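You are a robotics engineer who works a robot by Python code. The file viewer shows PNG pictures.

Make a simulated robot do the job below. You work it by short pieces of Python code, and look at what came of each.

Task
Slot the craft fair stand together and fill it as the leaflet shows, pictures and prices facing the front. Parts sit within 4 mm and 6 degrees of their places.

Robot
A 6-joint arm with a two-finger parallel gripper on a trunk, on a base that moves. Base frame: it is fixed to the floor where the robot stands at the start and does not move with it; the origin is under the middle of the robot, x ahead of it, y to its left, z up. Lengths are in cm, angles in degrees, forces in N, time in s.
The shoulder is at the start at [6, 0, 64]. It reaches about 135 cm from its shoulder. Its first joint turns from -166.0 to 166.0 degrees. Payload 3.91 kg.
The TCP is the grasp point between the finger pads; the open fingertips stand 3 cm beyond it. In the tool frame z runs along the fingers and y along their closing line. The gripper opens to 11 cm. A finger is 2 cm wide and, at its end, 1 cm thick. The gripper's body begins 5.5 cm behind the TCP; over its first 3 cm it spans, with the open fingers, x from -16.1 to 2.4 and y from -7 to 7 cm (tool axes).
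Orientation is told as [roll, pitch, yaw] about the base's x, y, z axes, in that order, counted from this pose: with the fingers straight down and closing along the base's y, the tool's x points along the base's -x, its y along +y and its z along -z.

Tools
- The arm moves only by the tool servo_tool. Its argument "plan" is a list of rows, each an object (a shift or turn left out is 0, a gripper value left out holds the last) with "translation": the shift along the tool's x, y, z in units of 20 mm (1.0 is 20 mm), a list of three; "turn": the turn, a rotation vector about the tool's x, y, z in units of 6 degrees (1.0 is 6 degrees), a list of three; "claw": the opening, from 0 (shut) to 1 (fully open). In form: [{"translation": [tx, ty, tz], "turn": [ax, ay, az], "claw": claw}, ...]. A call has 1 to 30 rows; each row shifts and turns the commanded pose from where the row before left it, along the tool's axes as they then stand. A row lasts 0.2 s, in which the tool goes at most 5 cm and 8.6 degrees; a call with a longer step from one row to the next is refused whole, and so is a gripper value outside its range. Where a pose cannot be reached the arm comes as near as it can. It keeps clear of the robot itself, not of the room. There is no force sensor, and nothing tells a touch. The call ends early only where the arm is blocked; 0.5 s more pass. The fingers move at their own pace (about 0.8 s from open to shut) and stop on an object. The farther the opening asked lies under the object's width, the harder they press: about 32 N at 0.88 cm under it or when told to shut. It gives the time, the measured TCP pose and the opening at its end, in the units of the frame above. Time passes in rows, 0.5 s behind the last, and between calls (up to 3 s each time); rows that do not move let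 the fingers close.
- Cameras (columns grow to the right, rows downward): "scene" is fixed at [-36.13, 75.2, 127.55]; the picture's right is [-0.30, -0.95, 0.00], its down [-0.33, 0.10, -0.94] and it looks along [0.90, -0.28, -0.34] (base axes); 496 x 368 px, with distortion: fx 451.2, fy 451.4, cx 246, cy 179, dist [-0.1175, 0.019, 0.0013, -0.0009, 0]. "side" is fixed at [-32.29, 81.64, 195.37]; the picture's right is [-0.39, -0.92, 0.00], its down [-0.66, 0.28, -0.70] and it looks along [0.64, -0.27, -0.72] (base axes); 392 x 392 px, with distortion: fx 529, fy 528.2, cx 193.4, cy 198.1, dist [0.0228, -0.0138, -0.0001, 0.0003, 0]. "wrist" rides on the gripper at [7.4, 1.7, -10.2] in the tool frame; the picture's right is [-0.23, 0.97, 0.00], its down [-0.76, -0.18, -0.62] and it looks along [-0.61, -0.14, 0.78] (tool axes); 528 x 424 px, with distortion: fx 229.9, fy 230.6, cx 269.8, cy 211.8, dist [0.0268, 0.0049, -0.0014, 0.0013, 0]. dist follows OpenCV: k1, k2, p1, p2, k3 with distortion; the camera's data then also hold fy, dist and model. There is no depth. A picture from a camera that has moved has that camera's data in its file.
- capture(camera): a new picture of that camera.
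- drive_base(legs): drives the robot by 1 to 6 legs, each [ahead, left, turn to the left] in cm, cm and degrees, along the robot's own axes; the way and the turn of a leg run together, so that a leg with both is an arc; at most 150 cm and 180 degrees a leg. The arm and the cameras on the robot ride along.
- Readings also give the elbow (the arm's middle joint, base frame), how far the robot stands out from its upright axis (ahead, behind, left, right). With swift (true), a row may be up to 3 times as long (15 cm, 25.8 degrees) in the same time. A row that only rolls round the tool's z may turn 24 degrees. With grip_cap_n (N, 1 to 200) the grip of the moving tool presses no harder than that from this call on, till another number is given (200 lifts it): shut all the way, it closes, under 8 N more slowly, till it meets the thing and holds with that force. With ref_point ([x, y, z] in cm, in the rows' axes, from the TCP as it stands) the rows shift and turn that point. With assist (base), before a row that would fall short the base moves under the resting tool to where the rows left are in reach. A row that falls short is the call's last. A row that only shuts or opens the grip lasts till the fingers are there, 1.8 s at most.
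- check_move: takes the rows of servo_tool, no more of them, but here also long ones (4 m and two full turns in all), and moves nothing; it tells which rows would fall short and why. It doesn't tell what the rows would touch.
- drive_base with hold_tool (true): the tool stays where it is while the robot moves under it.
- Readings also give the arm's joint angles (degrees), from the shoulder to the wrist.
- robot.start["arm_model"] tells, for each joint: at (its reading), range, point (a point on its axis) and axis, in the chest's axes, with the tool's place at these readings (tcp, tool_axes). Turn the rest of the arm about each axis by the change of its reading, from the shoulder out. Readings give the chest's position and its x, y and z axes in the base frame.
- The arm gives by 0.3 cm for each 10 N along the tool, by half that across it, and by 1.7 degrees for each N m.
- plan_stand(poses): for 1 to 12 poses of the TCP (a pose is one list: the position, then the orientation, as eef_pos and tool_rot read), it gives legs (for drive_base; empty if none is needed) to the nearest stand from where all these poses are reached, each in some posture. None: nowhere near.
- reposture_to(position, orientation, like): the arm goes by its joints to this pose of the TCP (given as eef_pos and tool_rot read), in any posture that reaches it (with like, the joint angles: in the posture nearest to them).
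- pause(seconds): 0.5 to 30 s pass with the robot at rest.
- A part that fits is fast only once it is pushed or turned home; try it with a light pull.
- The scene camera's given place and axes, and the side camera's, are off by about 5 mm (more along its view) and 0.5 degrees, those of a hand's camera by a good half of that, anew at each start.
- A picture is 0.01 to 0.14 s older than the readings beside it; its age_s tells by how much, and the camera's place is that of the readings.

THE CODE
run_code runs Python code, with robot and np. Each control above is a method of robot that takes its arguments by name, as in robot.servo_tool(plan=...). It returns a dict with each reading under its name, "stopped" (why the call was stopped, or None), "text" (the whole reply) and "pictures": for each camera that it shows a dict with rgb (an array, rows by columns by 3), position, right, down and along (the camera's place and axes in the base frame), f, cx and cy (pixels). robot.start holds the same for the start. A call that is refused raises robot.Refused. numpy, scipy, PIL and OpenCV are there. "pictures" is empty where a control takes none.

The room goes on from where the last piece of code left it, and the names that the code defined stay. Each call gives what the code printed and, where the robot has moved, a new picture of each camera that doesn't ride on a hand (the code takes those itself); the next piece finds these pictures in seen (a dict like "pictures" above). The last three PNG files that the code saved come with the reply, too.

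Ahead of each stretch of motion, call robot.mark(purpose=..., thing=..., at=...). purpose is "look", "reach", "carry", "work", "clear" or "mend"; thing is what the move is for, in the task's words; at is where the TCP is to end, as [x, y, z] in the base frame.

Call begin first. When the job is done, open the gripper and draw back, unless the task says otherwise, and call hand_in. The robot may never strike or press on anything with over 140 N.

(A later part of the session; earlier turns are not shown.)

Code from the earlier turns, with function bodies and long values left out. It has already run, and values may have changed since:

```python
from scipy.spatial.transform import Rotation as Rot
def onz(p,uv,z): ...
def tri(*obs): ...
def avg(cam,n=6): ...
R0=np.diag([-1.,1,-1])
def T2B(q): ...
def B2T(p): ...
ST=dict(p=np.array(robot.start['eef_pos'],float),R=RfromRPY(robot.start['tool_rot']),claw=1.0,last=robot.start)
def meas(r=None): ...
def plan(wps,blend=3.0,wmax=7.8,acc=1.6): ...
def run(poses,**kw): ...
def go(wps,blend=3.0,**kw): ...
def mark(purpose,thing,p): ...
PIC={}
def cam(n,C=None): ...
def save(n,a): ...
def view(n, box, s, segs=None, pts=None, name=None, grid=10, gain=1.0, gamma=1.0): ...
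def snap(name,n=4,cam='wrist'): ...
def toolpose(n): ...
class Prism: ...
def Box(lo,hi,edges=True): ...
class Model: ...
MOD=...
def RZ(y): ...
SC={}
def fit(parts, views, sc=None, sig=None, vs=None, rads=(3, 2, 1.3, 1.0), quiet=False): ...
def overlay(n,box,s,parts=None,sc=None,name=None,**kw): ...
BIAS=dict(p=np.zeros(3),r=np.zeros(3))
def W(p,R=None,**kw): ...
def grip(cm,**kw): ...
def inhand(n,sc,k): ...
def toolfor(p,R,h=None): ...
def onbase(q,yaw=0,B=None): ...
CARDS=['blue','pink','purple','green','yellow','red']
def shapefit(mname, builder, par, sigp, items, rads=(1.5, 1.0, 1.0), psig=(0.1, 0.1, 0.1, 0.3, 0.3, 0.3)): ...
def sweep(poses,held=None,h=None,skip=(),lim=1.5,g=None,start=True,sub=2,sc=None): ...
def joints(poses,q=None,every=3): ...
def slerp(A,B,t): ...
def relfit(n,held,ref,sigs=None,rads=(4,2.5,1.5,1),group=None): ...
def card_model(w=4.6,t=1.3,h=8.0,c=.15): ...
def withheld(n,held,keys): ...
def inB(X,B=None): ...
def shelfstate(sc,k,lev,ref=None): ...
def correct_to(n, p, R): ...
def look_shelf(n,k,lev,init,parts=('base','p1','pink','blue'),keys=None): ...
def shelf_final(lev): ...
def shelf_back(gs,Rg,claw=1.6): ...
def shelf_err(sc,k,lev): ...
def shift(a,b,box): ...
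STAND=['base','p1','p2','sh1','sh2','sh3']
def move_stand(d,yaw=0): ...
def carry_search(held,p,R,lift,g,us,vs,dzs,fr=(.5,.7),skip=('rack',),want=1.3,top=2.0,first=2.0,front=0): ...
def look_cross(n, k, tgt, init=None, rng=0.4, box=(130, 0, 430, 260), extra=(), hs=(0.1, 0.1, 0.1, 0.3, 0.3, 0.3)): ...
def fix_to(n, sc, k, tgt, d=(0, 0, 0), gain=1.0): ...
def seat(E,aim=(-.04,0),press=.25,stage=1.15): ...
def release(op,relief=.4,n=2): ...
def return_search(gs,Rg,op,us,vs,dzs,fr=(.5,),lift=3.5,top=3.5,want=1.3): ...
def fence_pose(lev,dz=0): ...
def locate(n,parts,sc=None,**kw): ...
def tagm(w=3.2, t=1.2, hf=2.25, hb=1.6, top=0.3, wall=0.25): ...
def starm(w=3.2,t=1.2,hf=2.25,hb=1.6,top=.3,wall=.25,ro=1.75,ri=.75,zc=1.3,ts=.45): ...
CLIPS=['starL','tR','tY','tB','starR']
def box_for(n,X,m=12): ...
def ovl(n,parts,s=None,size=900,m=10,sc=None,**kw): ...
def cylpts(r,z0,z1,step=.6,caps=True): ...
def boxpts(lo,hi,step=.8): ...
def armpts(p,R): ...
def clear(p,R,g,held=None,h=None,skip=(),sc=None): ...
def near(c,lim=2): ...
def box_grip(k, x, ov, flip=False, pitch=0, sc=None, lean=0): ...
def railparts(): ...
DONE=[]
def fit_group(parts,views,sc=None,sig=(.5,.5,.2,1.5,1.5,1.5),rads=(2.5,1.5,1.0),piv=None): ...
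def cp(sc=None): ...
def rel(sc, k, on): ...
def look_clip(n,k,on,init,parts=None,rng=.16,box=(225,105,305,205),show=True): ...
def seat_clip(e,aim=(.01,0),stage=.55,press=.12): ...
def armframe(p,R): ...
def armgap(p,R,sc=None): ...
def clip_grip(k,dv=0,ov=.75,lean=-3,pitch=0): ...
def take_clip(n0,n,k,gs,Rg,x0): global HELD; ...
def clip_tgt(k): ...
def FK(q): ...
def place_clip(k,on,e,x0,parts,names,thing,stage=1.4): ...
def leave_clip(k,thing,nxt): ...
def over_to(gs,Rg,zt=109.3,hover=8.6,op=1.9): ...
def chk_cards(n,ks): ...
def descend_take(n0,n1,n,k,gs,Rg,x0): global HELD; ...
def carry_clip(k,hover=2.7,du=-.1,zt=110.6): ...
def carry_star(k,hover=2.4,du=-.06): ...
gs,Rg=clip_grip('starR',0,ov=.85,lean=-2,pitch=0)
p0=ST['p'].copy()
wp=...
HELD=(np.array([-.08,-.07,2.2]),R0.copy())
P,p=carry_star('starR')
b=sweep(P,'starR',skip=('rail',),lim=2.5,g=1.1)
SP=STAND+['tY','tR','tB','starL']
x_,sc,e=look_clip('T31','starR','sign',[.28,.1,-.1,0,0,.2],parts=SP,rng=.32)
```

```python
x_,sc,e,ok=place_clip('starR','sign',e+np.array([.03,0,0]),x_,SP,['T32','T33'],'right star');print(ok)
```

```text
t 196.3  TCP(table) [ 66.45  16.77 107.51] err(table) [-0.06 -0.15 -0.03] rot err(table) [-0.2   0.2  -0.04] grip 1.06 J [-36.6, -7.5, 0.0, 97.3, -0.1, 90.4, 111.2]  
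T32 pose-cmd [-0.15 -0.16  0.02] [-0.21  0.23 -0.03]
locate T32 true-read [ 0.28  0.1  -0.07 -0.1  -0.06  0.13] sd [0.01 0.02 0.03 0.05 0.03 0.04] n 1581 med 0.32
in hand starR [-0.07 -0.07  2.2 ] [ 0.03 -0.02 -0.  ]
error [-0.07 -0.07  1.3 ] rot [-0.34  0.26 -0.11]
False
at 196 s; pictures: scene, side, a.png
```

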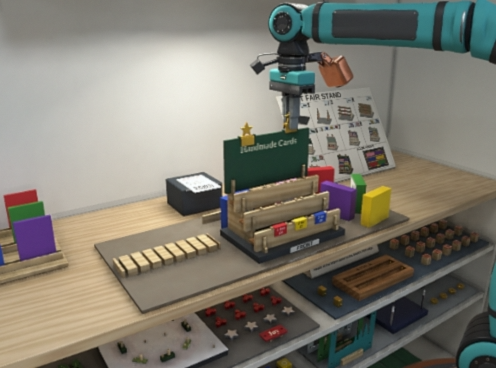

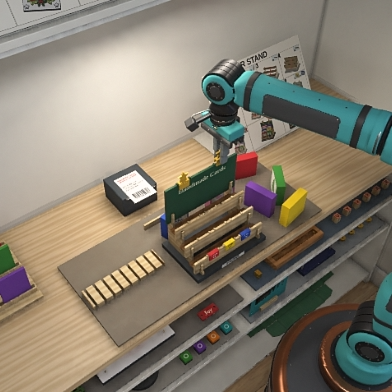

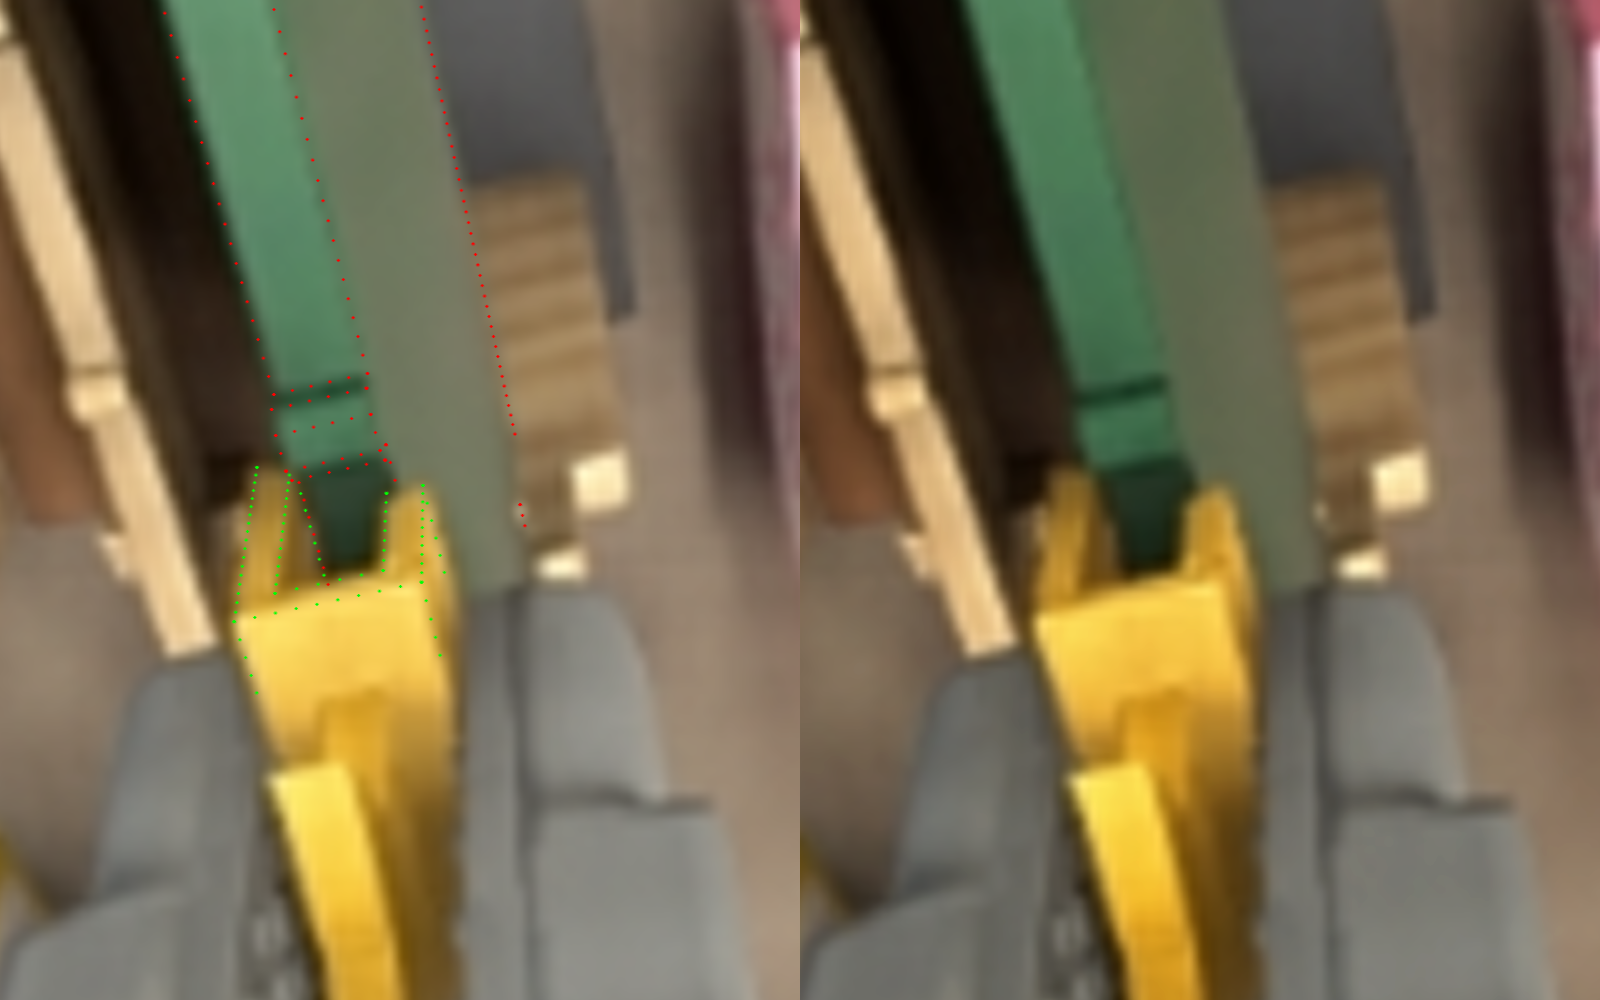

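```python
print(seat_clip(e,press=.25));x_,sc,e=look_clip('T33','starR','sign',x_,parts=SP)
```

```text
t 197.1  TCP(table) [ 66.38  16.69 106.92] err(table) [-0.21 -0.3   0.13] rot err(table) [-0.2   0.1  -0.04] grip 1.06 J [-36.6, -7.5, 0.0, 98.0, -0.1, 89.7, 111.1]  
asked 0.75 got 0.59
t 197.9  TCP(table) [ 66.31  16.67 106.07] err(table) [-0.27 -0.33  0.24] rot err(table) [-0.1   0.1  -0.04] grip 1.06 J [-36.6, -7.6, 0.0, 98.9, 0.0, 88.8, 111.1]  
total 1.44 of 1.30
True
T33 pose-cmd [-0.3  -0.26  0.21] [-0.06  0.15 -0.  ]
locate T33 true-read [ 0.41  0.15 -0.07 -0.1   0.16  0.09] sd [0.01 0.02 0.03 0.05 0.03 0.04] n 1518 med 0.35
in hand starR [-0.06 -0.06  2.21] [ 0.02 -0.   -0.01]
error [-0.01 -0.04 -0.21] rot [-0.17  0.44 -0.13]
at 198 s; pictures: scene, side, a.png
```

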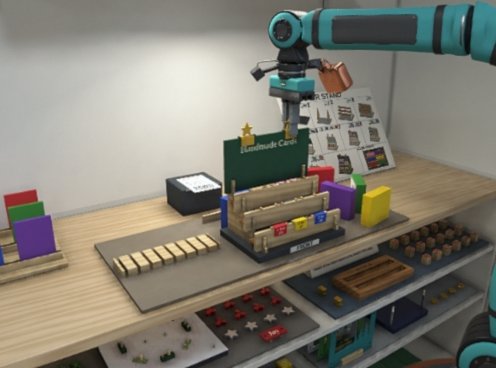

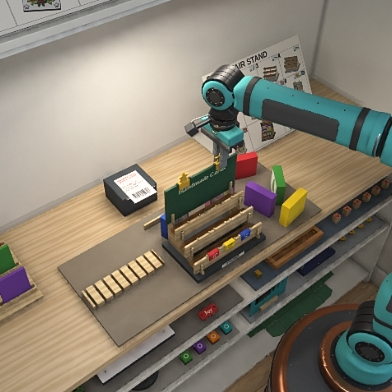

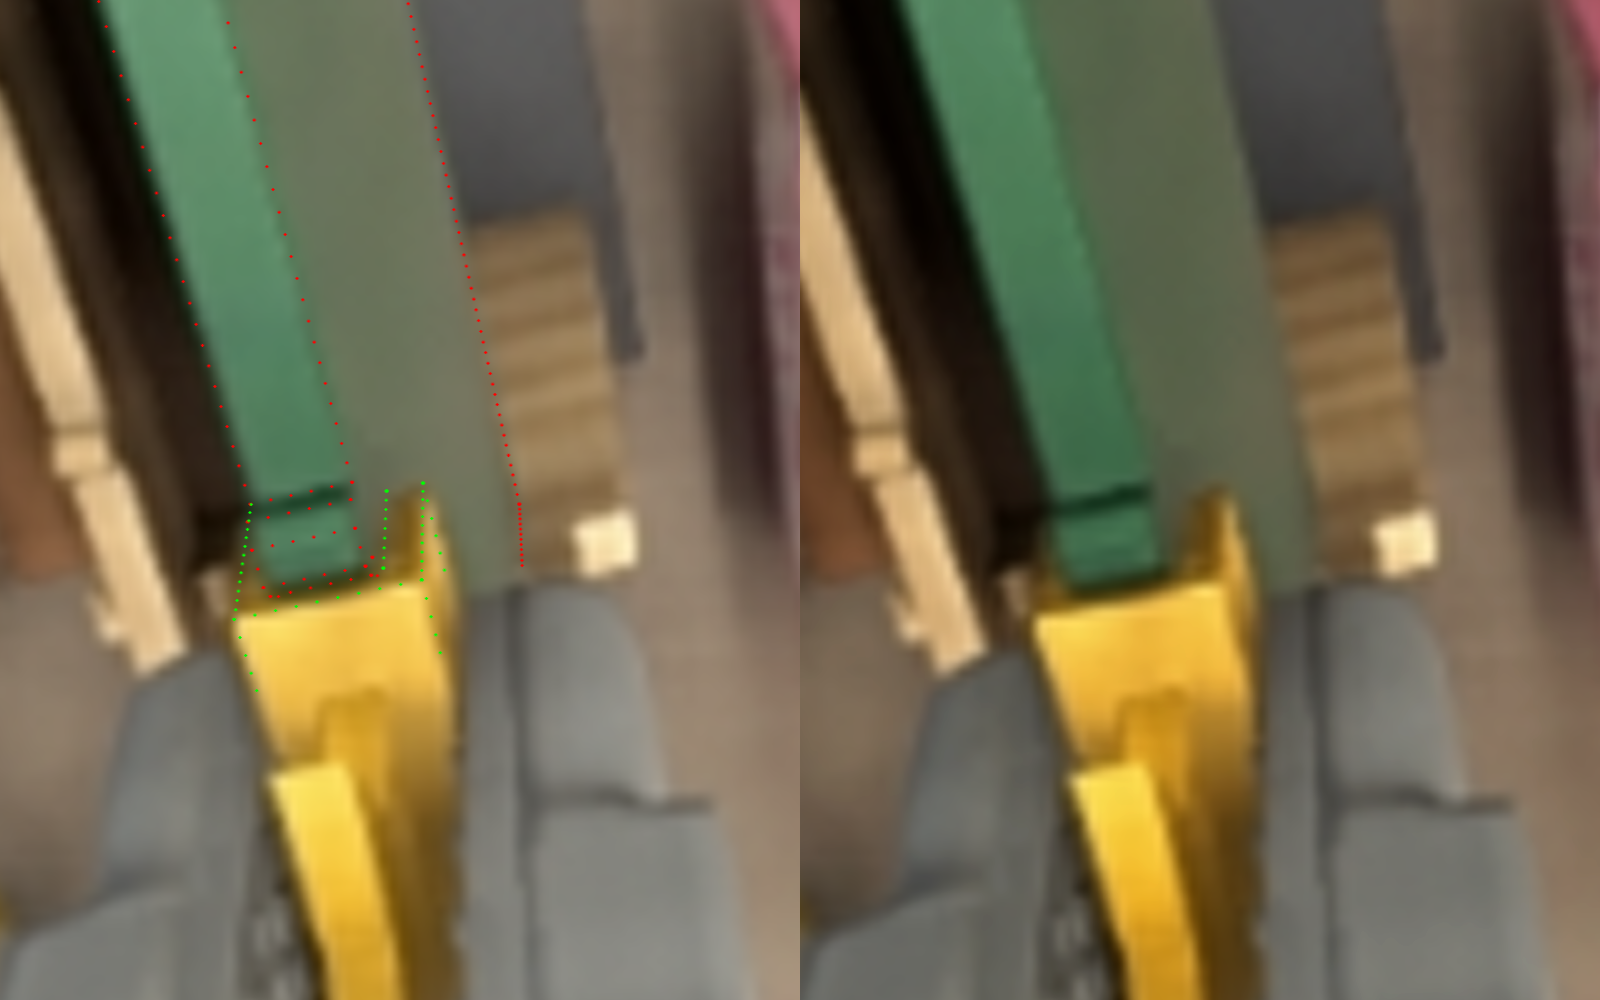

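```python
SC['starR'][1:]=clip_tgt('starR');SC['starR'][1]=SC['starR'][1]-[0,0,.04]
print(MOD['card'].P[0].lo,MOD['card'].P[0].hi,MOD['card'].P[0].t0,MOD['card'].P[0].t1)
PIC['S_']=avg('scene');PIC['D_']=avg('side')
sc1={k:SC[k] for k in STAND+CARDS}
sg={k:[.3,.3,.02,.1,.1,2] for k in CARDS}
fit(['pink','red','yellow'],['T31','T32','T33','T25','T8','S_','D_'],sc=sc1,sig=sg,rads=(2.,1.2,1))
fit(['blue'],['T25','T8','T22','T1','T16'],sc=sc1,sig=sg,rads=(2.,1.2,1))
fit(['purple','green'],['T7','T28','S_','D_'],sc=sc1,sig=sg,rads=(2.,1.2,1))
def cardm(w=9.17,t=2.58,h=7.89): return Model([Box((-w/2,-t/2,0),(w/2,t/2,h))])
CP=shapefit('card',cardm,[9.17,2.58,7.89],np.array([.1,.05,.1]),[('T31',sc1,'pink'),('T31',sc1,'red'),('T25',sc1,'blue'),('T8',sc1,'blue'),('T1',sc1,'blue'),('T22',sc1,'blue'),('T28',sc1,'pink')],psig=(.1,.1,.03,.1,.1,.3))
save('a.png',view('T31',(360,160,500,290),10,grid=0))
save('b.png',view('D_',(200,30,330,160),10,grid=0))
```

```text
[-4.59  0.  ] [4.59 7.89] -1.2875107721097812 1.2875107721097812
pink [71.96 11.31 80.71] [  0.1   -0.13 -93.41] d [-0.05  0.13 -0.01 -0.03  0.04 -0.16] sd [0.02 0.01 0.02 0.09 0.09 0.19] {'T31': (275, 0.23), 'T32': (280, 0.19), 'T33': (279, 0.24), 'T25': (279, 0.29), 'T8': (172, 0.5), 'S_': (30, 0.52), 'D_': (45, 0.36)}
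red [76.53 -1.59 80.71] [-0.07  0.02 71.8 ] d [ 0.05 -0.16 -0.01 -0.04 -0.01 -0.31] sd [0.02 0.02 0.02 0.09 0.09 0.24] {'T31': (290, 0.18), 'T32': (286, 0.21), 'T33': (253, 0.34), 'T25': (99, 0.31), 'T8': (177, 0.49), 'S_': (110, 0.46), 'D_': (151, 0.13)}
yellow [54.42 -1.43 80.75] [ 0.25  0.04 99.78] d [-0.1  -0.12 -0.01  0.01  0.05  0.3 ] sd [0.03 0.04 0.02 0.1  0.09 0.63] {'T31': (128, 0.24), 'T32': (125, 0.19), 'T33': (120, 0.15), 'S_': (288, 0.32), 'D_': (285, 0.14)}
blue [71.85 28.18 80.72] [ -0.02  -0.01 -78.08] d [ 0.02  0.03 -0.   -0.02 -0.01 -0.04] sd [0.01 0.01 0.01 0.07 0.08 0.12] {'T25': (286, 0.29), 'T8': (173, 0.64), 'T22': (204, 0.25), 'T1': (196, 0.37), 'T16': (115, 0.35)}
purple [62.71  3.91 80.67] [-0.13  0.11 13.75] d [ 0.21  0.1  -0.01 -0.01 -0.    1.03] sd [0.04 0.03 0.02 0.1  0.1  0.51] {'T7': (119, 0.14), 'T28': (15, 0.12), 'S_': (230, 0.33), 'D_': (282, 0.39)}
green [63.39 -4.36 80.72] [  0.05   0.01 141.29] d [ 0.09 -0.07 -0.    0.   -0.01  0.92] sd [0.11 0.06 0.02 0.1  0.1  0.85] {'T7': (24, 0.13), 'S_': (169, 0.33), 'D_': (215, 0.27)}
card [9.123, 2.583, 7.89] +- [0.018, 0.013, 0.025]
at 198 s; pictures: a.png, b.png
```

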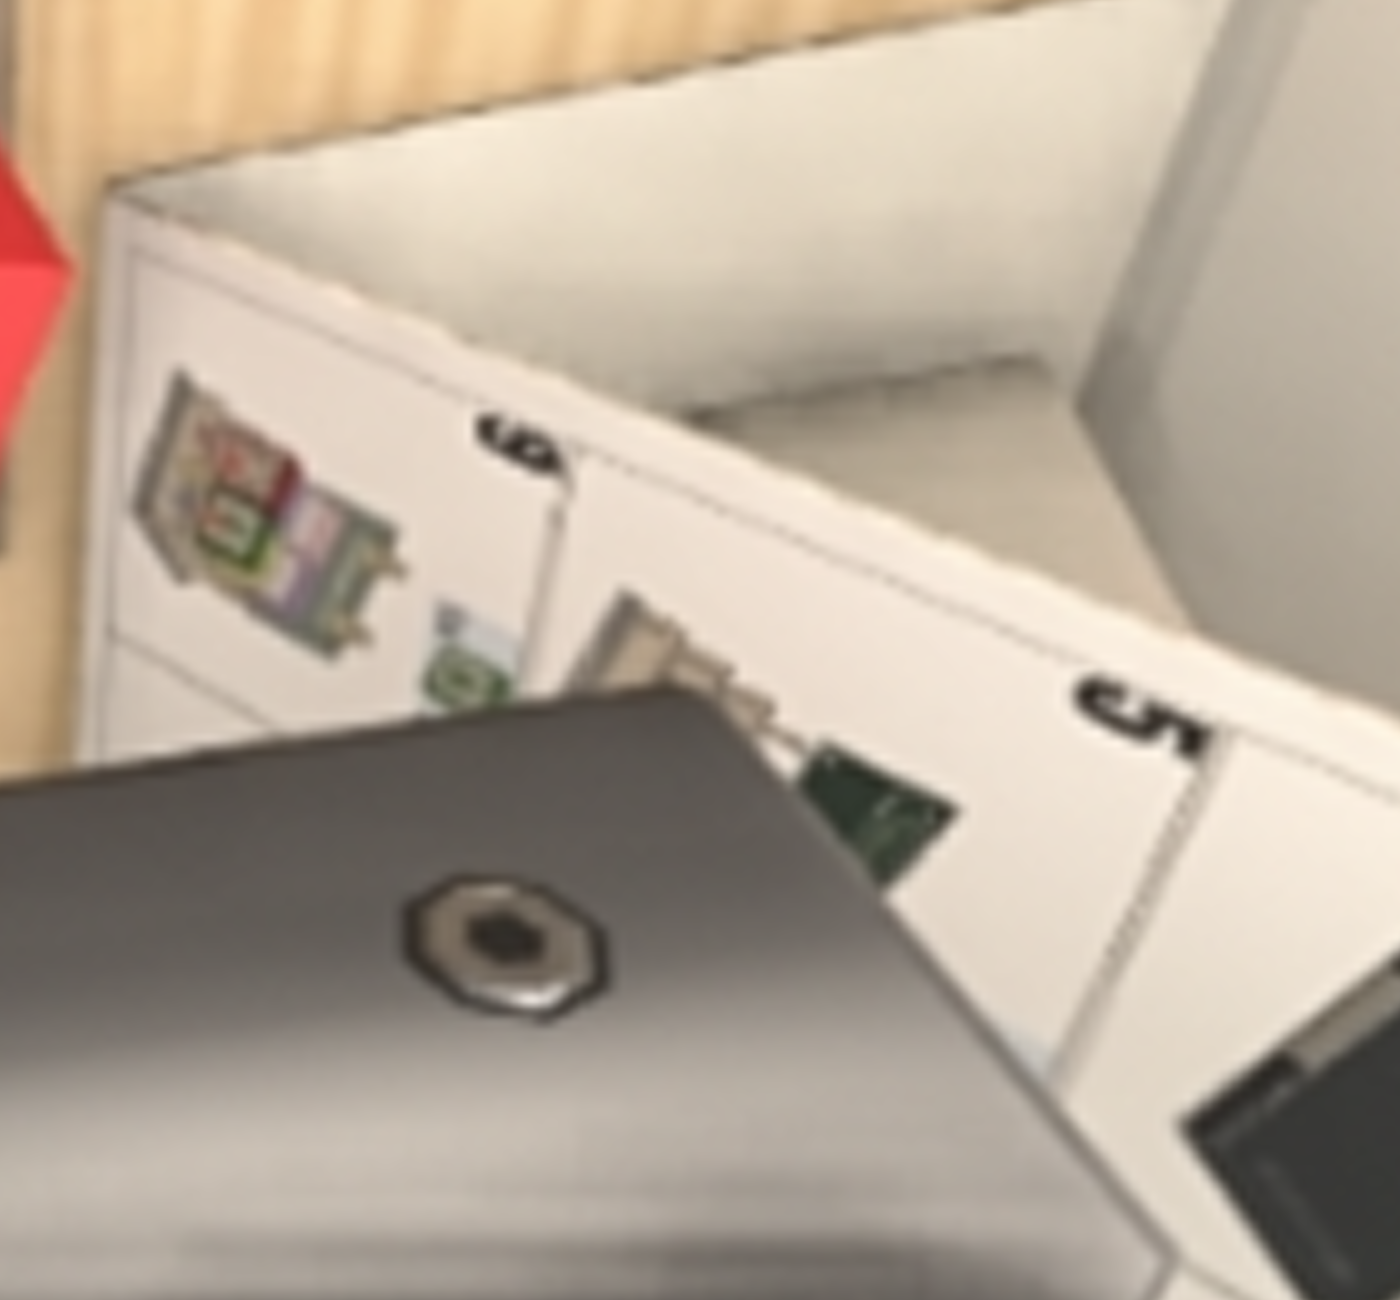

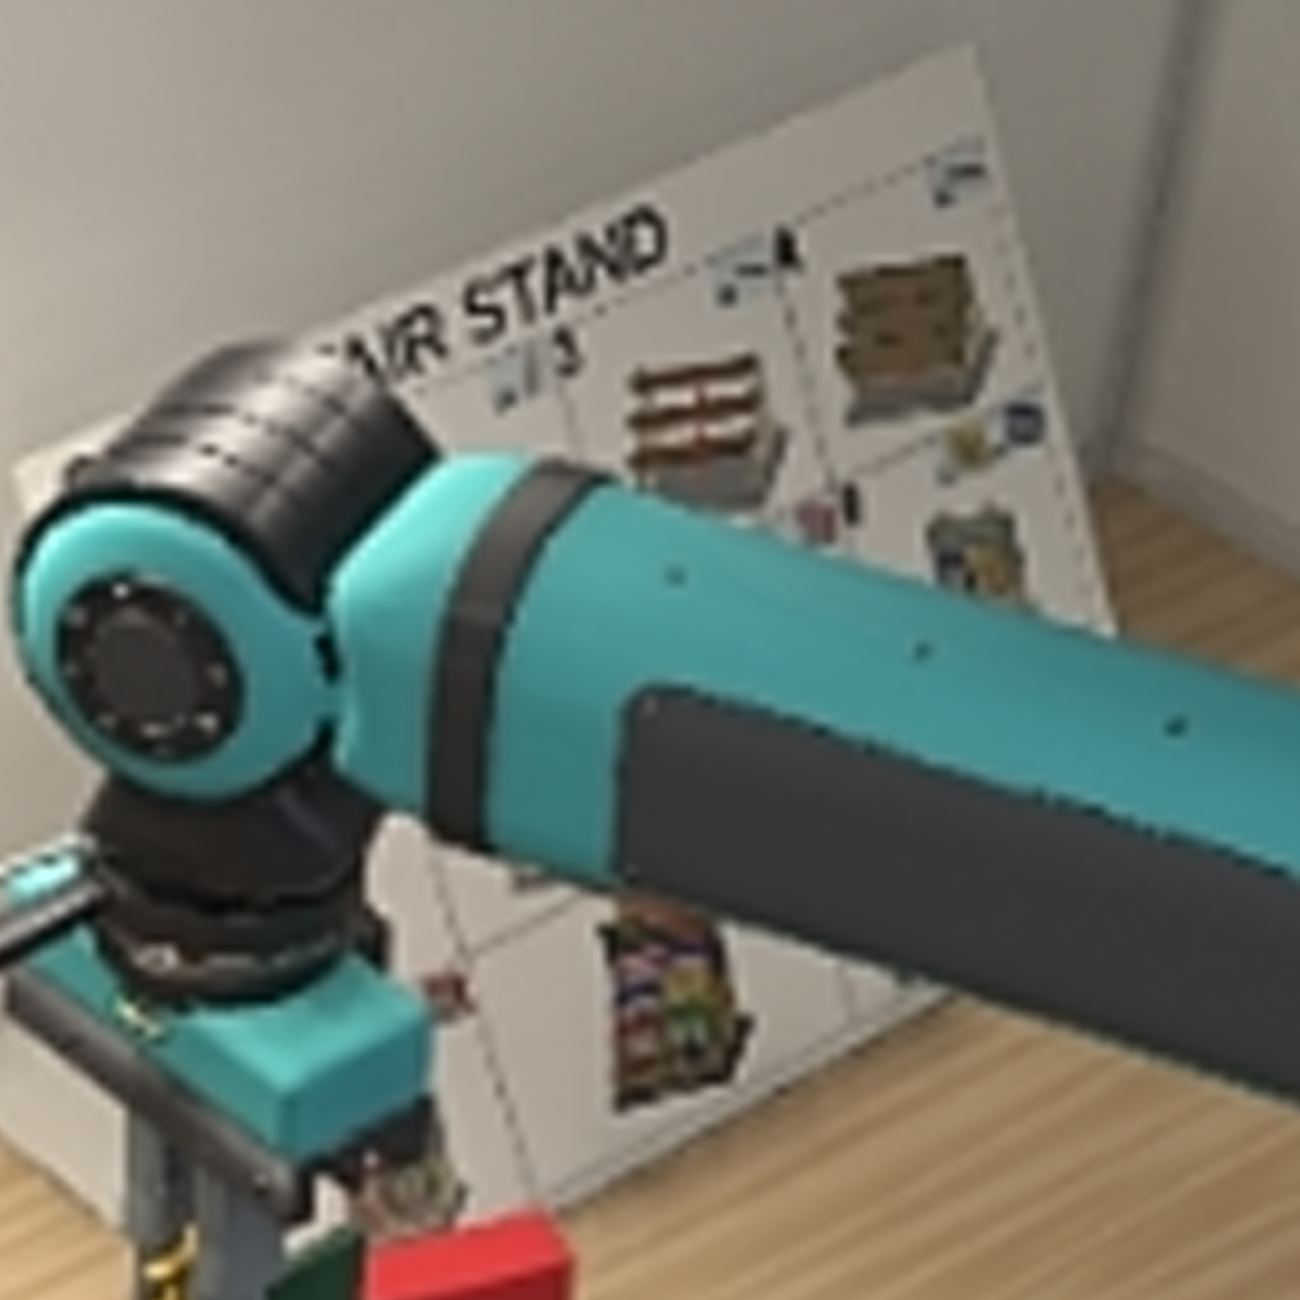

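```python
MOD['card']=cardm(9.15,2.585,7.89);MOD['star']=MOD['starfull']
c=cam('T31');print('leaflet corner',B2T(onz(c,(370.8,178.7),80.4)))
c=cam('D_');a=onz(c,(205.5,158),80.4);print(B2T(a))
X,res=tri((cam('D_'),(201.3,76.3)),(cam('S0'),(276.5,96)));print('leaflet top left',B2T(X),res)
X,res=tri((cam('D_'),(297.3,34.3)),(cam('S0'),(369.5,86.7)));print('leaflet top right',B2T(X),res)
SLOT=dict(pink=(2,4.8),purple=(2,-4.8),blue=(1,4.8),yellow=(1,-4.8),red=(0,4.8),green=(0,-4.8))
def box_tgt(k,th=0,uc=0,s=0,dv=0):
    # box leaning forward by th about its front bottom edge; uc: offset of its upright centre; s: raised along its own axis
    lev,v=SLOT[k];e,R=onbase((-4+4*lev+uc-1.2925,v+dv,1.8+3*lev),-90);R=R@Rot.from_euler('x',th,degrees=True).as_matrix()
    return e+R@[0,1.2925,s],R
print(B2T(box_tgt('pink',10)[1][:,2]))
def hand_in_box(x,ov,flip=False,pitch=0):
    Rt=Rot.from_euler('z',180 if flip else 0,degrees=True).as_matrix()@Rot.from_euler('y',-pitch,degrees=True).as_matrix()@R0
    tp=np.array([x,0,7.89-ov])-3*Rt[:,2];return -Rt.T@tp,Rt.T
SCF=cp()
for k,x,ov,fl,pt,ths,uc in [('pink',3.6,1.2,0,-3,(9,10,11),.2),('purple',-3.3,1.2,0,0,(9,10,11),.2),('blue',3.4,1.2,0,0,(3,4,5),.05),('yellow',0,1.2,1,0,(3,4,5),.05),('red',0,1.1,0,0,(3,4,5),.15),('green',0,1.1,1,0,(3,4,5),.15)]:
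    h=hand_in_box(x,ov,fl,pt)
    for th in ths:
        p,R=toolfor(*box_tgt(k,th,uc,.02),h);print(k,th,near(clear(p,R,2.58,k,h,sc=SCF,skip=('sh1','sh2','sh3')),1.5))
    SCF[k][1:]=box_tgt(k,0,uc)
```

```text
leaflet corner [82.5  -1.97 80.4 ]
[90.04  1.55 80.4 ]
leaflet top left [ 97.75  -2.43 106.04] [0.4, 0.4]
leaflet top right [ 97.33 -43.95 106.25] [0.3, 0.3]
[-0.17  0.    0.98]
pink 9 part-fA 0.20, tip-sign 0.29, fing-sign 0.31, part-p2 0.32, part-sign 0.42, body-starL 1.21
pink 10 part-fA 0.15, part-p2 0.32, tip-sign 0.42, part-sign 0.43, fing-sign 0.49, body-starL 1.24
pink 11 part-fA 0.11, part-p2 0.32, part-sign 0.45, tip-sign 0.54, fing-sign 0.66, body-starL 1.27
purple 9 part-fA 0.20, tip-sign 0.30, part-p1 0.32, fing-sign 0.32, part-sign 0.42, part-pink 0.45, body-starR 0.58, tip-pink 0.72
purple 10 part-fA 0.15, part-p1 0.32, tip-sign 0.42, part-sign 0.43, part-pink 0.45, fing-sign 0.50, body-starR 0.63, tip-pink 0.72
purple 11 part-fA 0.11, part-p1 0.32, part-sign 0.45, part-pink 0.45, tip-sign 0.55, body-starR 0.67, fing-sign 0.67, tip-pink 0.72
blue 3 part-fB 0.32, part-p2 0.32, part-fA 0.43, fing-pink 0.65, fing-purple 0.90, tip-pink 0.92, tip-fA 0.98, body-starL 0.99, body-sign 1.10, tip-purple 1.12
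blue 4 part-fB 0.27, part-p2 0.32, part-fA 0.46, fing-pink 0.82, tip-fA 1.03, fing-purple 1.03, tip-pink 1.04, tip-purple 1.22, body-starL 1.23, body-sign 1.37
blue 5 part-fB 0.23, part-p2 0.32, part-fA 0.48, fing-pink 0.99, tip-fA 1.09, tip-pink 1.17, fing-purple 1.17, tip-purple 1.32, body-starL 1.48
yellow 3 part-fB 0.32, part-p1 0.32, part-fA 0.43, part-blue 0.45, fing-purple 0.65, body-starR 0.83, tip-purple 0.92, tip-fA 0.98, body-sign 1.10, over-starL 1.22, over-sign 1.49
yellow 4 part-fB 0.27, part-p1 0.32, part-blue 0.45, part-fA 0.46, fing-purple 0.82, tip-fA 1.03, tip-purple 1.04, body-starR 1.10, body-sign 1.37, over-starL 1.50
yellow 5 part-fB 0.23, part-p1 0.32, part-blue 0.45, part-fA 0.48, fing-purple 0.99, tip-fA 1.09, tip-purple 1.17, body-starR 1.38
red 3 part-tY 0.13, part-p2 0.32, part-fB 0.33, fing-blue 0.41, part-fC 0.42, tip-blue 0.68, tip-fB 1.07, part-tR 1.33, part-blue 1.47
red 4 part-tY 0.08, part-p2 0.32, part-fB 0.36, part-fC 0.37, fing-blue 0.58, tip-blue 0.80, tip-fB 1.13, part-tR 1.33
red 5 part-tY 0.03, part-p2 0.32, part-fC 0.33, part-fB 0.38, fing-blue 0.75, tip-blue 0.92, tip-fB 1.18, part-tR 1.33
green 3 part-tY 0.13, part-p1 0.32, part-fB 0.33, fing-yellow 0.41, part-fC 0.42, part-red 0.45, tip-yellow 0.68, tip-fB 1.07, part-tB 1.33, part-yellow 1.47
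green 4 part-tY 0.08, part-p1 0.32, part-fB 0.36, part-fC 0.37, part-red 0.45, fing-yellow 0.58, tip-yellow 0.80, tip-fB 1.13, part-tB 1.33
green 5 part-tY 0.03, part-p1 0.32, part-fC 0.33, part-fB 0.38, part-red 0.45, fing-yellow 0.75, tip-yellow 0.92, tip-fB 1.18, part-tB 1.33
at 198 s; pictures: none, as the robot has not moved
```

```python
P_=MOD['junk'].P
MOD['junk']=Model([P_[0],P_[1],Prism([(82.2,80.4),(104,80.4),(104,107),(97.2,107),(82.2,81.5)],-45,-1.5,edges=False),P_[3],Box((81.4,26.5,86),(87,36,88),False)])
FA=cylpts(5.25,4,26,step=.8,caps=False);WH=cylpts(5.0,-5,5,step=.8)
def box_pick(k,h,back=0):
    p,R=SC[k][1:];e=p+R@[0,1.2925,0];R=R@Rot.from_euler('x',-back,degrees=True).as_matrix()
    return toolfor(e-R@[0,1.2925,0],R,h)
for x,pt,back in [(3.6,0,0),(3.6,-3,0),(3.6,-5,0),(3.4,-5,0),(3.6,-3,3),(3.3,0,6),(3.3,0,8)]:
    h=hand_in_box(x,1.25,0,pt);p,R=box_pick('pink',h,back);print(x,pt,back,B2T(p),near(clear(p,R,3.8,skip=('pink',)),2.5))
    p,R=toolfor(*box_tgt('pink',10,.2,.02),h);print('     place',near(clear(p,R,2.58,'pink',h,skip=('sh3',)),2))
```

```text
3.6 0 0 [71.73  7.74 90.36] body-sign 0.61, fing-sign 2.01, tip-purple 2.02, fing-purple 2.29, wrist-sign 2.32, body-p1 2.42
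     place part-sh1 -0.00, part-fA 0.15, part-p2 0.32, tip-sign 0.42, part-sign 0.43, fing-sign 0.49, body-starL 0.77, fing-starL 1.80, body-sign 1.98
3.6 -3 0 [71.72  7.58 90.35] body-sign 1.07, tip-purple 2.00, fing-purple 2.21, fing-sign 2.27
     place part-sh1 -0.00, part-fA 0.15, part-p2 0.32, tip-sign 0.41, part-sign 0.43, fing-sign 0.48, body-starL 1.23
3.6 -5 0 [71.71  7.48 90.35] body-sign 1.37, tip-purple 1.98, fing-purple 2.16, fing-sign 2.47
     place part-sh1 -0.00, part-fA 0.15, part-p2 0.32, tip-sign 0.40, part-sign 0.43, fing-sign 0.47, body-starL 1.53, over-sign 1.93
3.4 -5 0 [71.72  7.68 90.35] body-sign 1.17, tip-purple 2.05, fing-purple 2.21, fing-sign 2.32
     place part-sh1 -0.00, part-fA 0.15, part-p2 0.32, tip-sign 0.40, part-sign 0.43, fing-sign 0.47, body-starL 1.34, over-sign 1.91
3.6 -3 3 [72.22  7.55 90.41] body-sign 1.17, tip-purple 2.35
     place part-sh1 -0.00, part-fA 0.15, part-p2 0.32, tip-sign 0.41, part-sign 0.43, fing-sign 0.48, body-starL 1.23
3.3 0 6 [72.76  7.98 90.44] body-sign 1.29
     place part-sh1 -0.00, part-fA 0.15, part-p2 0.32, tip-sign 0.42, part-sign 0.43, fing-sign 0.49, body-starL 0.49, fing-starL 1.59, body-sign 1.96
3.3 0 8 [73.1   7.96 90.44] body-sign 1.83
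     place part-sh1 -0.00, part-fA 0.15, part-p2 0.32, tip-sign 0.42, part-sign 0.43, fing-sign 0.49, body-starL 0.49, fing-starL 1.59, body-sign 1.96
at 198 s; pictures: none, as the robot has not moved
```

```python
leave_clip('starR','right star',None)
BIAS['p']=T2B([.12,.05,.15]); BIAS['r']=T2B(np.radians([.05,0,.1]))
HG=hand_in_box(3.5,1.3,0,-5);gs,Rg=box_pick('pink',HG)
p0=ST['p'].copy();b=B2T(gs)
wp=[dict(p=p0+[0,0,2],v=2.2,b=0),dict(p=p0+[0,0,5.8],v=3,b=2),W(T2B([b[0]+.5,b[1]-1.2,108.5]),Rg,b=6,claw=3.8/11),W(gs+T2B([0,-.3,7]),b=1),W(gs+[0,0,2.6],v=2)]
P=plan(wp);b=sweep(P,lim=2.5);joints(P)
for q,R,c in P: print(B2T(q),round(c*11,1))
if min([9]+[v[0] for k,v in b.items() if v[1]>2.5])>1.0:
    mark('reach','pink card box',gs);run(P)
    snap('K1');x_=locate('K1',['pink','base','p1','rail','sign'],init=[.33,.2,.1,0,0,0],rng=.32)
    print('TCP true',B2T(toolpose('K1')[0]),'want',B2T(gs))
    overlay('K1',(60,0,440,280),4,parts=['pink','base','p1','rail','sign','purple'],name='a.png',grid=0,gamma=.8)
```

```text
t 198.5  TCP(table) [ 66.46  16.73 106.03] err(table) [-0.13 -0.26 -0.05] rot err(table) [-0.1   0.2  -0.04] grip 1.88 J [-36.5, -7.5, 0.0, 98.9, 0.0, 88.9, 111.1]  
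11 rows; nearest: tip-starR 0.30@0.5, tip-sign 0.63@0.5, fing-starR 0.68@0.5, body-sign 1.26@11, tip-pink 1.36@11, fing-sign 2.39@11, tip-purple 2.42@11
J min [-37.  -8.   0.  93.  -0.  74. 100.] max [-23.  -5.   0. 110.   5.  94. 111.] step [5. 1. 0. 4. 1. 4. 4.] end [-24.  -5.   0. 110.   5.  74. 100.]
[ 66.59  16.99 107.52] 1.9
[ 66.59  16.99 109.9 ] 1.9
[ 67.55  15.13 111.27] 2.2
[ 69.27  11.81 110.17] 2.8
[ 70.92   8.61 108.71] 3.5
[ 71.84   6.8  105.49] 3.8
[ 71.8    6.87 101.6 ] 3.8
[71.64  7.15 98.04] 3.8
[71.6   7.32 95.76] 3.8
[71.6   7.45 93.9 ] 3.8
[71.6   7.53 92.75] 3.8
t 201.2  TCP(table) [71.5   7.38 92.7 ] err(table) [-0.09 -0.15 -0.05] rot err(table) [0.18 0.09 0.21] grip 3.8 J [-23.5, -4.9, 0.0, 110.4, 5.0, 73.5, 99.6]  
K1 pose-cmd [-0.13 -0.07 -0.05] [0.19 0.02 0.17]
locate K1 true-read [ 0.3   0.06  0.04 -0.07 -0.18 -0.  ] sd [0.02 0.01 0.02 0.06 0.09 0.08] n 609 med 0.36
TCP true [71.77  7.51 92.73] want [71.72  7.58 90.3 ]
at 201 s; pictures: scene, side, a.png
```

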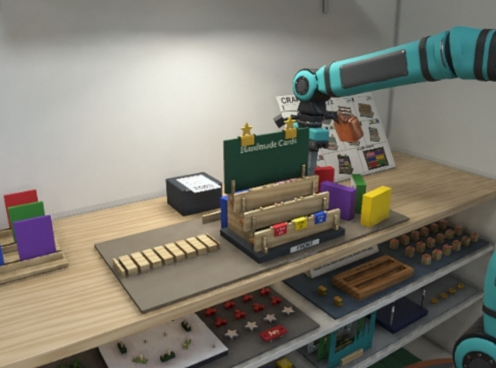

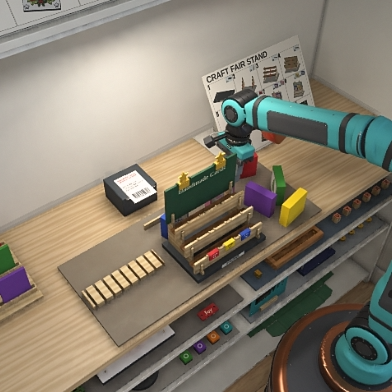

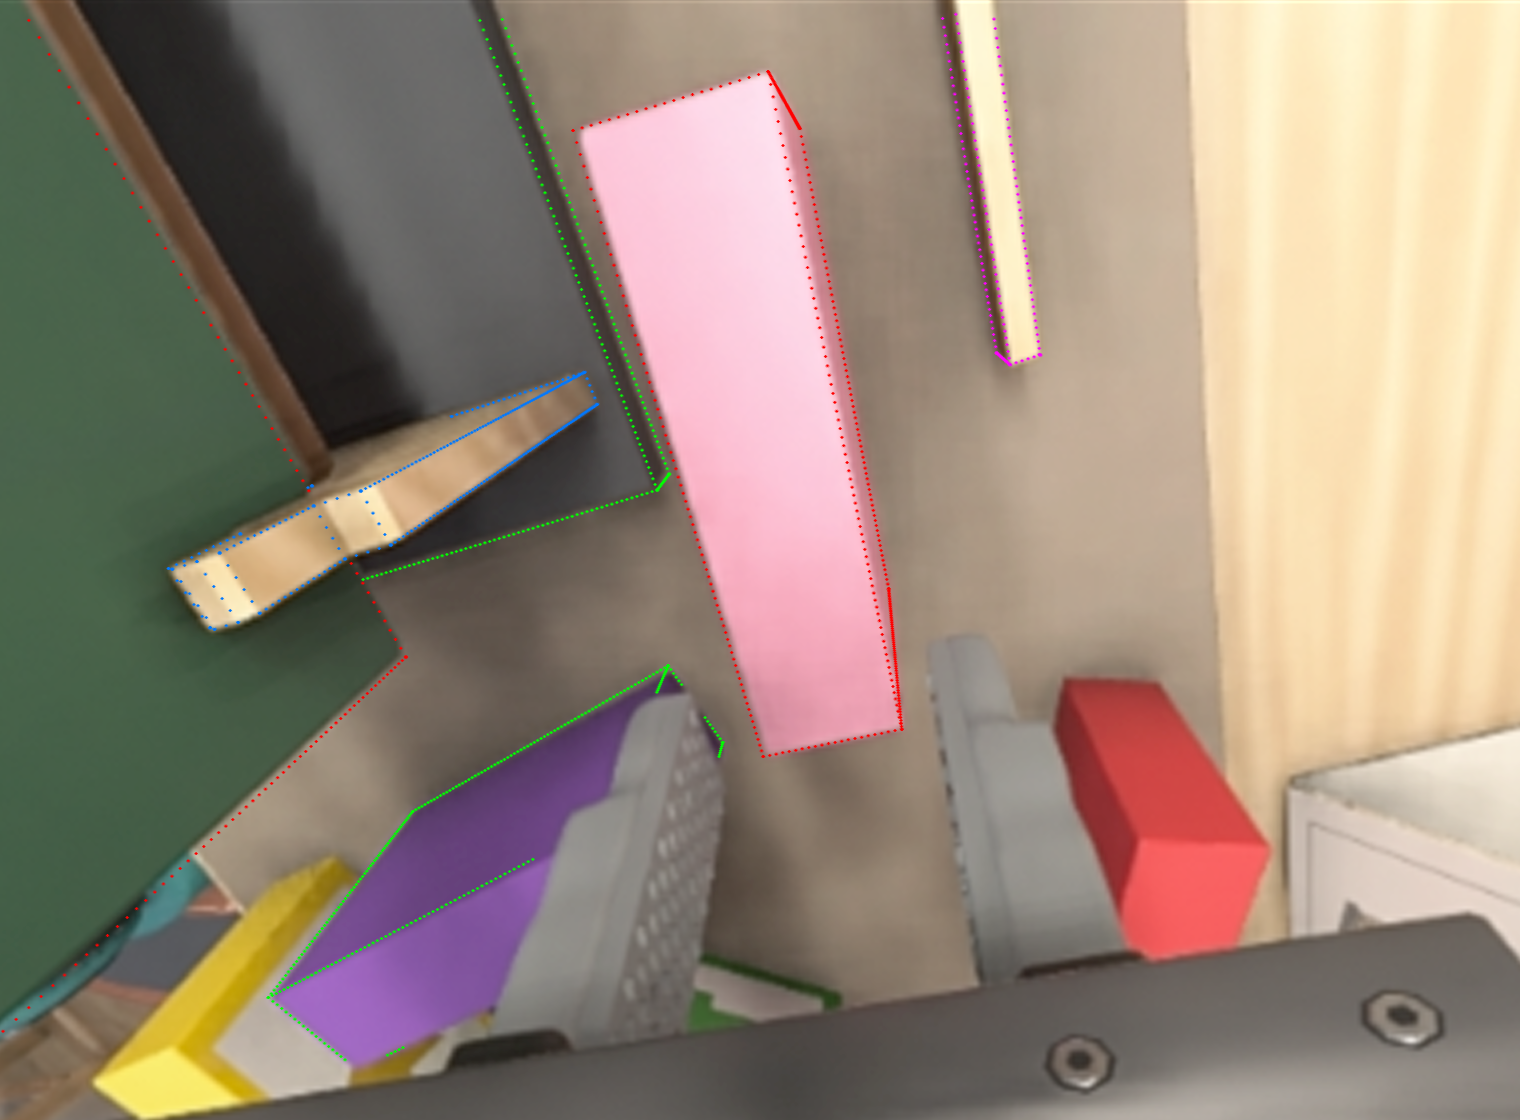

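```python
def take_box(n0,n,k,gs,Rg,x0,parts,h0):
    global HELD
    p,R=correct_to(n0,gs+.05*Rg[:,1],Rg);z0=meas()[0][2];want=ST['p'][2]-p[2]
    go([dict(p=p,R=R,v=1.4)]);got=z0-meas()[0][2];print('went %.2f of %.2f'%(got,want))
    if got<want-.45: return None
    grip(1.9)
    snap(n);HELD=h0;keys=[q for q in SC if q!=k];x=locate(n,parts,withheld(n,k,keys),init=x0,rng=.16)
    sc=withheld(n,k,keys);HELD=(h0[0]*[1,0,1]+[0,-.05,0],h0[1]);sc=withheld(n,k,keys)
    fit([k],[n],sc=sc,sig={k:[.2,.05,.15,.3,.5,.3]},rads=(2.5,1.5,1));HELD=inhand(n,sc,k);print('planned',h0[0])
    overlay(n,(60,0,440,280),4,parts=parts+[k],sc=sc,name='a.png',grid=0,gamma=.8)
    return x
x_=take_box('K1','K2','pink',gs,Rg,x_,['base','p1','rail','sign','purple','red'],HG)
```

```text
t 202.3  TCP(table) [71.55  7.3  90.18] err(table) [-0.05 -0.28 -0.13] rot err(table) [ 0.15 -0.05  0.28] grip 3.8 J [-23.5, -4.4, 0.0, 112.4, 5.1, 70.9, 99.5]  
went 2.52 of 2.43
t 202.8  TCP(table) [71.52  7.31 90.18] err(table) [-0.08 -0.28 -0.13] rot err(table) [ 0.15 -0.05  0.28] grip 2.53 J [-23.5, -4.4, 0.0, 112.5, 5.1, 70.9, 99.5]  
K2 pose-cmd [-0.19 -0.21 -0.08] [ 0.2  -0.07  0.35]
locate K2 true-read [ 0.33  0.19  0.01  0.05 -0.17 -0.16] sd [0.01 0.01 0.02 0.05 0.09 0.05] n 532 med 0.30
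pink [71.95 11.32 80.65] [  0.04  -0.07 -93.41] d [-0.    0.01 -0.02 -0.14 -0.07 -0.02] sd [0.05 0.02 0.03 0.16 0.41 0.17] {'K2': (185, 0.16)}
in hand pink [ 2.91 -0.04  9.89] [-0.13 -5.07 -0.02]
planned [2.91 0.   9.87]
at 203 s; pictures: scene, side, a.png
```

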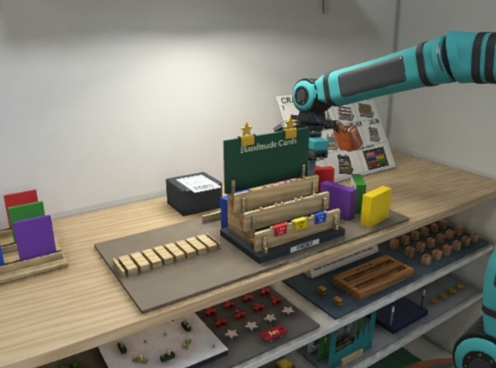

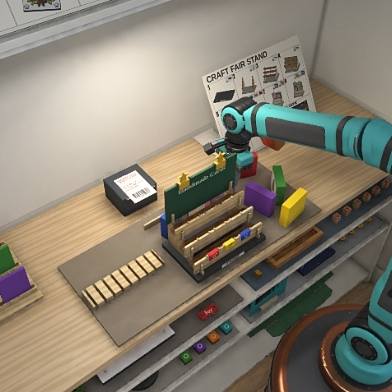

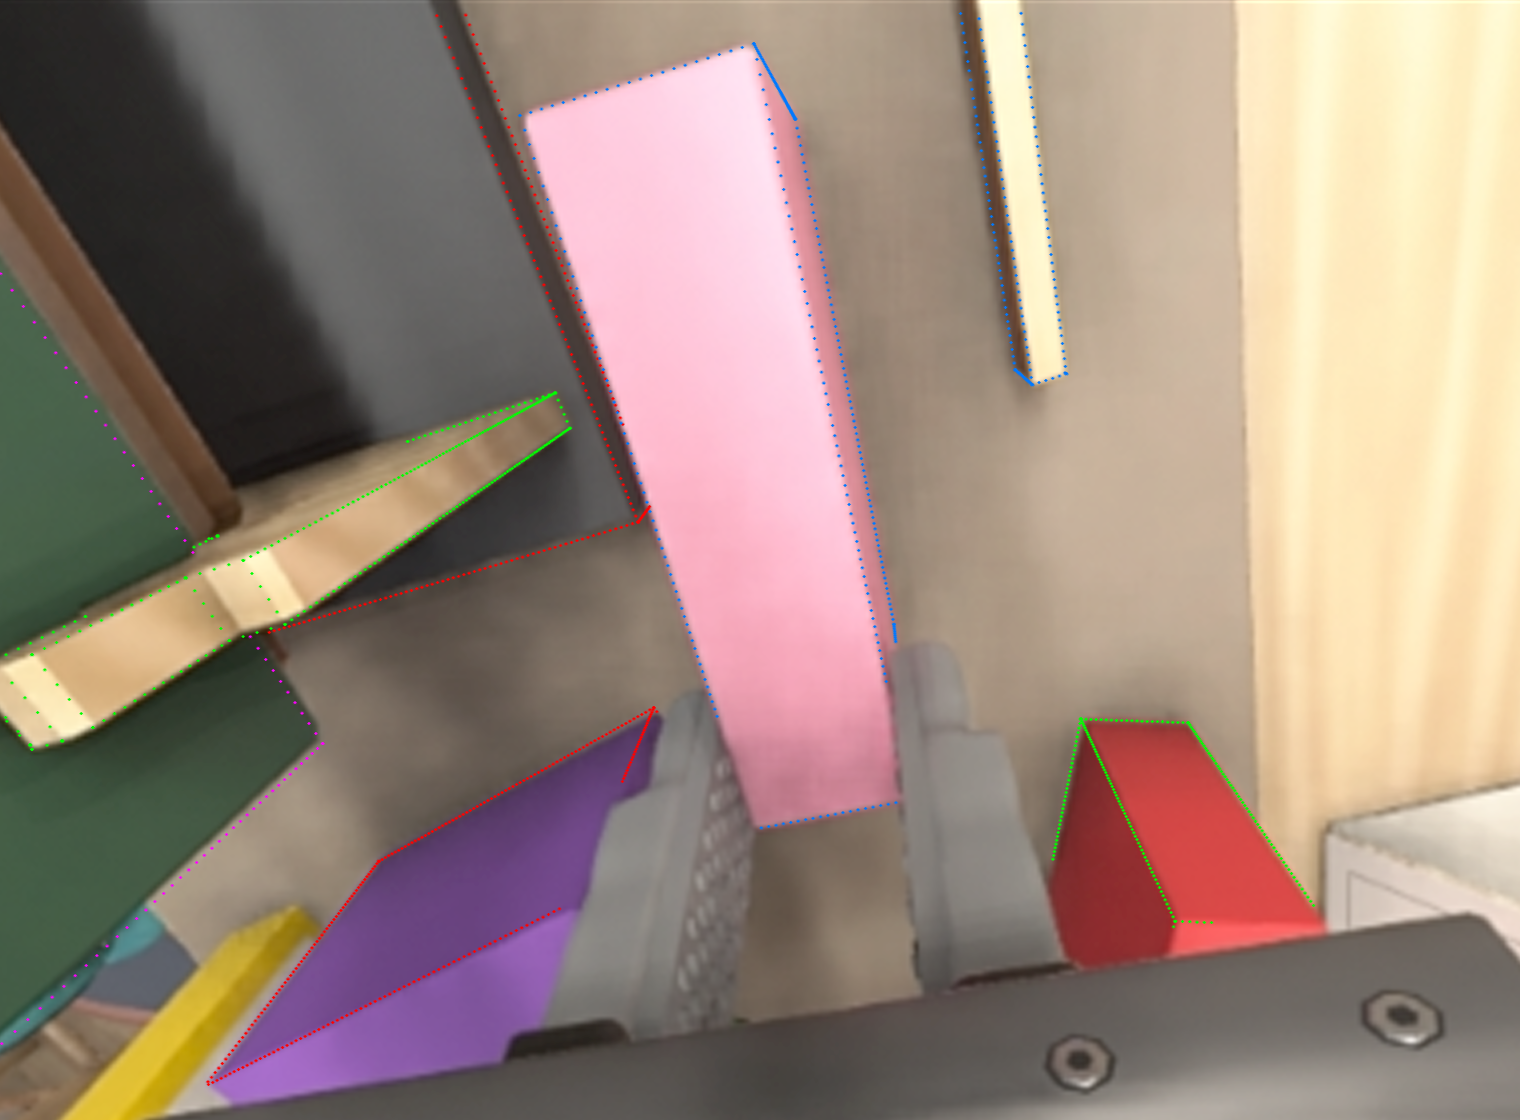

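```python
HELD=(HELD[0],HG[1])
def boxW(c,R,**kw): return W(*toolfor(T2B(c),R),**kw)
def mouth(k,th,uc,du,s):
    p,R=box_tgt(k,th,uc,s);return p+T2B([du,0,0]),R
def sweep2(P,held,skip=(),g=2.58,i0=1.5,lim=3):
    b=sweep(P[int(i0):],held,skip=skip,lim=lim,g=g,start=False,sub=3);return b
BIAS['p']=T2B([.1,-.05,0]); BIAS['r']=T2B(np.radians([0,0,.15]))
pm,Rm_=mouth('pink',10,.2,.35,3.35);m=B2T(pm);print(m)
g0=ST['p'].copy()
wp=[dict(p=g0+T2B([0,0,2]),v=2,b=.5),boxW([72.3,3.6,93.5],RZ(-92),b=5),boxW([61.5,3.6,96],slerp(RZ(-90),Rm_,.7),b=5),boxW([m[0]-1.8,m[1]-2,m[2]+2.8],Rm_,b=2.5),W(*toolfor(*mouth('pink',10,.2,.35,4.6)),v=1.5,b=.5),W(*toolfor(pm,Rm_),v=.9)]
P=plan(wp);b=sweep2(P,'pink');joints(P)
for q,R,c in P: print(B2T(q+R@HELD[0]),near(clear(q+BIAS['p'],R,2.58,'pink'),1.8))
```

```text
[64.59 27.72 93.67]
15 rows; nearest: part-p2 0.33@14, part-sign 0.45@14, part-fA 0.55@14, tip-sign 0.59@14, fing-sign 0.66@14, part-starL 1.56@14, tip-starL 2.13@13, tip-starR 2.26@10, fing-starL 2.34@14, fing-starR 2.66@10, part-p1 2.73@0.333333, part-starR 2.99@10
J min [-46. -19.   0. 103.  -1.  71.  90.] max [-15.  -4.   0. 112.   5.  84. 120.] step [6. 4. 0. 3. 1. 4. 6.] end [-46. -12.   0. 106.  -1.  74. 120.]
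[71.78 11.31 82.15] body-sign 1.28, part-table 1.41
[71.85 10.12 84.38] 
[71.97  7.91 87.49] 
[71.97  5.63 90.74] 
[70.11  3.94 93.56] 
[66.68  3.64 94.76] 
[63.24  4.32 95.59] 
[61.69  7.66 96.07] 
[61.88 11.64 96.17] 
[62.11 15.62 96.25] 
[62.34 19.61 96.34] 
[62.57 23.49 96.42] 
[63.07 26.12 96.1 ] 
[63.85 27.21 95.34] part-sign 1.10, tip-sign 1.24, part-p2 1.36
[64.36 27.76 94.47] part-p2 0.33, part-sign 0.59, tip-sign 0.73, fing-sign 0.90, part-fA 1.21, part-starL 1.70
[64.5  27.76 93.67] part-p2 0.33, part-sign 0.45, part-fA 0.55, tip-sign 0.59, fing-sign 0.66, part-starL 1.56
at 203 s; pictures: none, as the robot has not moved
```

```python
def box_err(sc,k,th):
    # where the box will stand: errors of its front bottom edge's ends in stand axes, and its lean
    p,R=sc[k][1:];lev,v=SLOT[k];E=np.array([inB(p+R@[x,-1.2925,0])-[-4+4*lev-1.2925,v-x,1.8+3*lev] for x in (-4.575,4.575)])
    z=B2T(R[:,2]);return E,np.degrees(np.arcsin(-z[0]))
def look_box(n,k,th,init,parts,rng=.24,box=(60,0,440,280)):
    global HELD
    snap(n);keys=[q for q in SC if q!=k];x=locate(n,parts,withheld(n,k,keys),init=init,rng=rng)
    sc=withheld(n,k,keys);fit([k],[n],sc=sc,sig={k:[.08,.03,.08,.2,.5,.15]},rads=(2,1.5,1),quiet=True);HELD=inhand(n,sc,k)
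    E,t=box_err(sc,k,th);print('front bottom edge (left,right)',E[0],E[1],'lean %.1f'%t)
    print(near(clear(*toolpose(n),2.58,k),1.2))
    overlay(n,box,4,parts=parts+[k],sc=sc,name='a.png',grid=0,gamma=.8)
    PIC['S_']=avg('scene');PIC['D_']=avg('side')
    save('b.png',np.hstack([overlay('S_',(205,120,345,250),6,parts=[k],sc=sc,grid=0,gamma=.8),overlay('D_',(145,150,285,280),6,parts=[k],sc=sc,grid=0,gamma=.8)]))
    return x,sc,E
wp[-1]['p']=wp[-1]['p']+T2B([-.05,-.12,0]);wp[-2]['p']=wp[-2]['p']+T2B([-.1,-.15,0])
mark('carry','pink card box',toolfor(*box_tgt('pink',10,.2))[0])
run(plan(wp))
SP=STAND+CLIPS
x_,sc,E=look_box('K3','pink',10,[.3,.08,-.1,0,0,.1],SP,rng=.32)
```

```text
t 206.5  TCP(table) [ 62.59  23.72 103.13] err(table) [-0.22 -0.17  0.  ] rot err(table) [-0.03  0.34  0.07] grip 2.53 J [-45.6, -12.0, 0.0, 106.3, -0.6, 74.6, 119.8]  
K3 pose-cmd [-0.25 -0.09  0.  ] [-0.01  0.26  0.05]
locate K3 true-read [ 0.24 -0.08 -0.15  0.21  0.02  0.11] sd [0.01 0.   0.02 0.03 0.04 0.03] n 1611 med 0.33
in hand pink [ 2.9  -0.01  9.86] [ 0.02 -5.15  0.02]
front bottom edge (left,right) [-0.22 -0.23  3.19] [-0.22 -0.23  3.18] lean 9.7
part-fA 0.34, part-p2 0.56, part-sign 0.66, tip-sign 0.76, fing-sign 0.81
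at 206 s; pictures: scene, side, a.png, b.png
```

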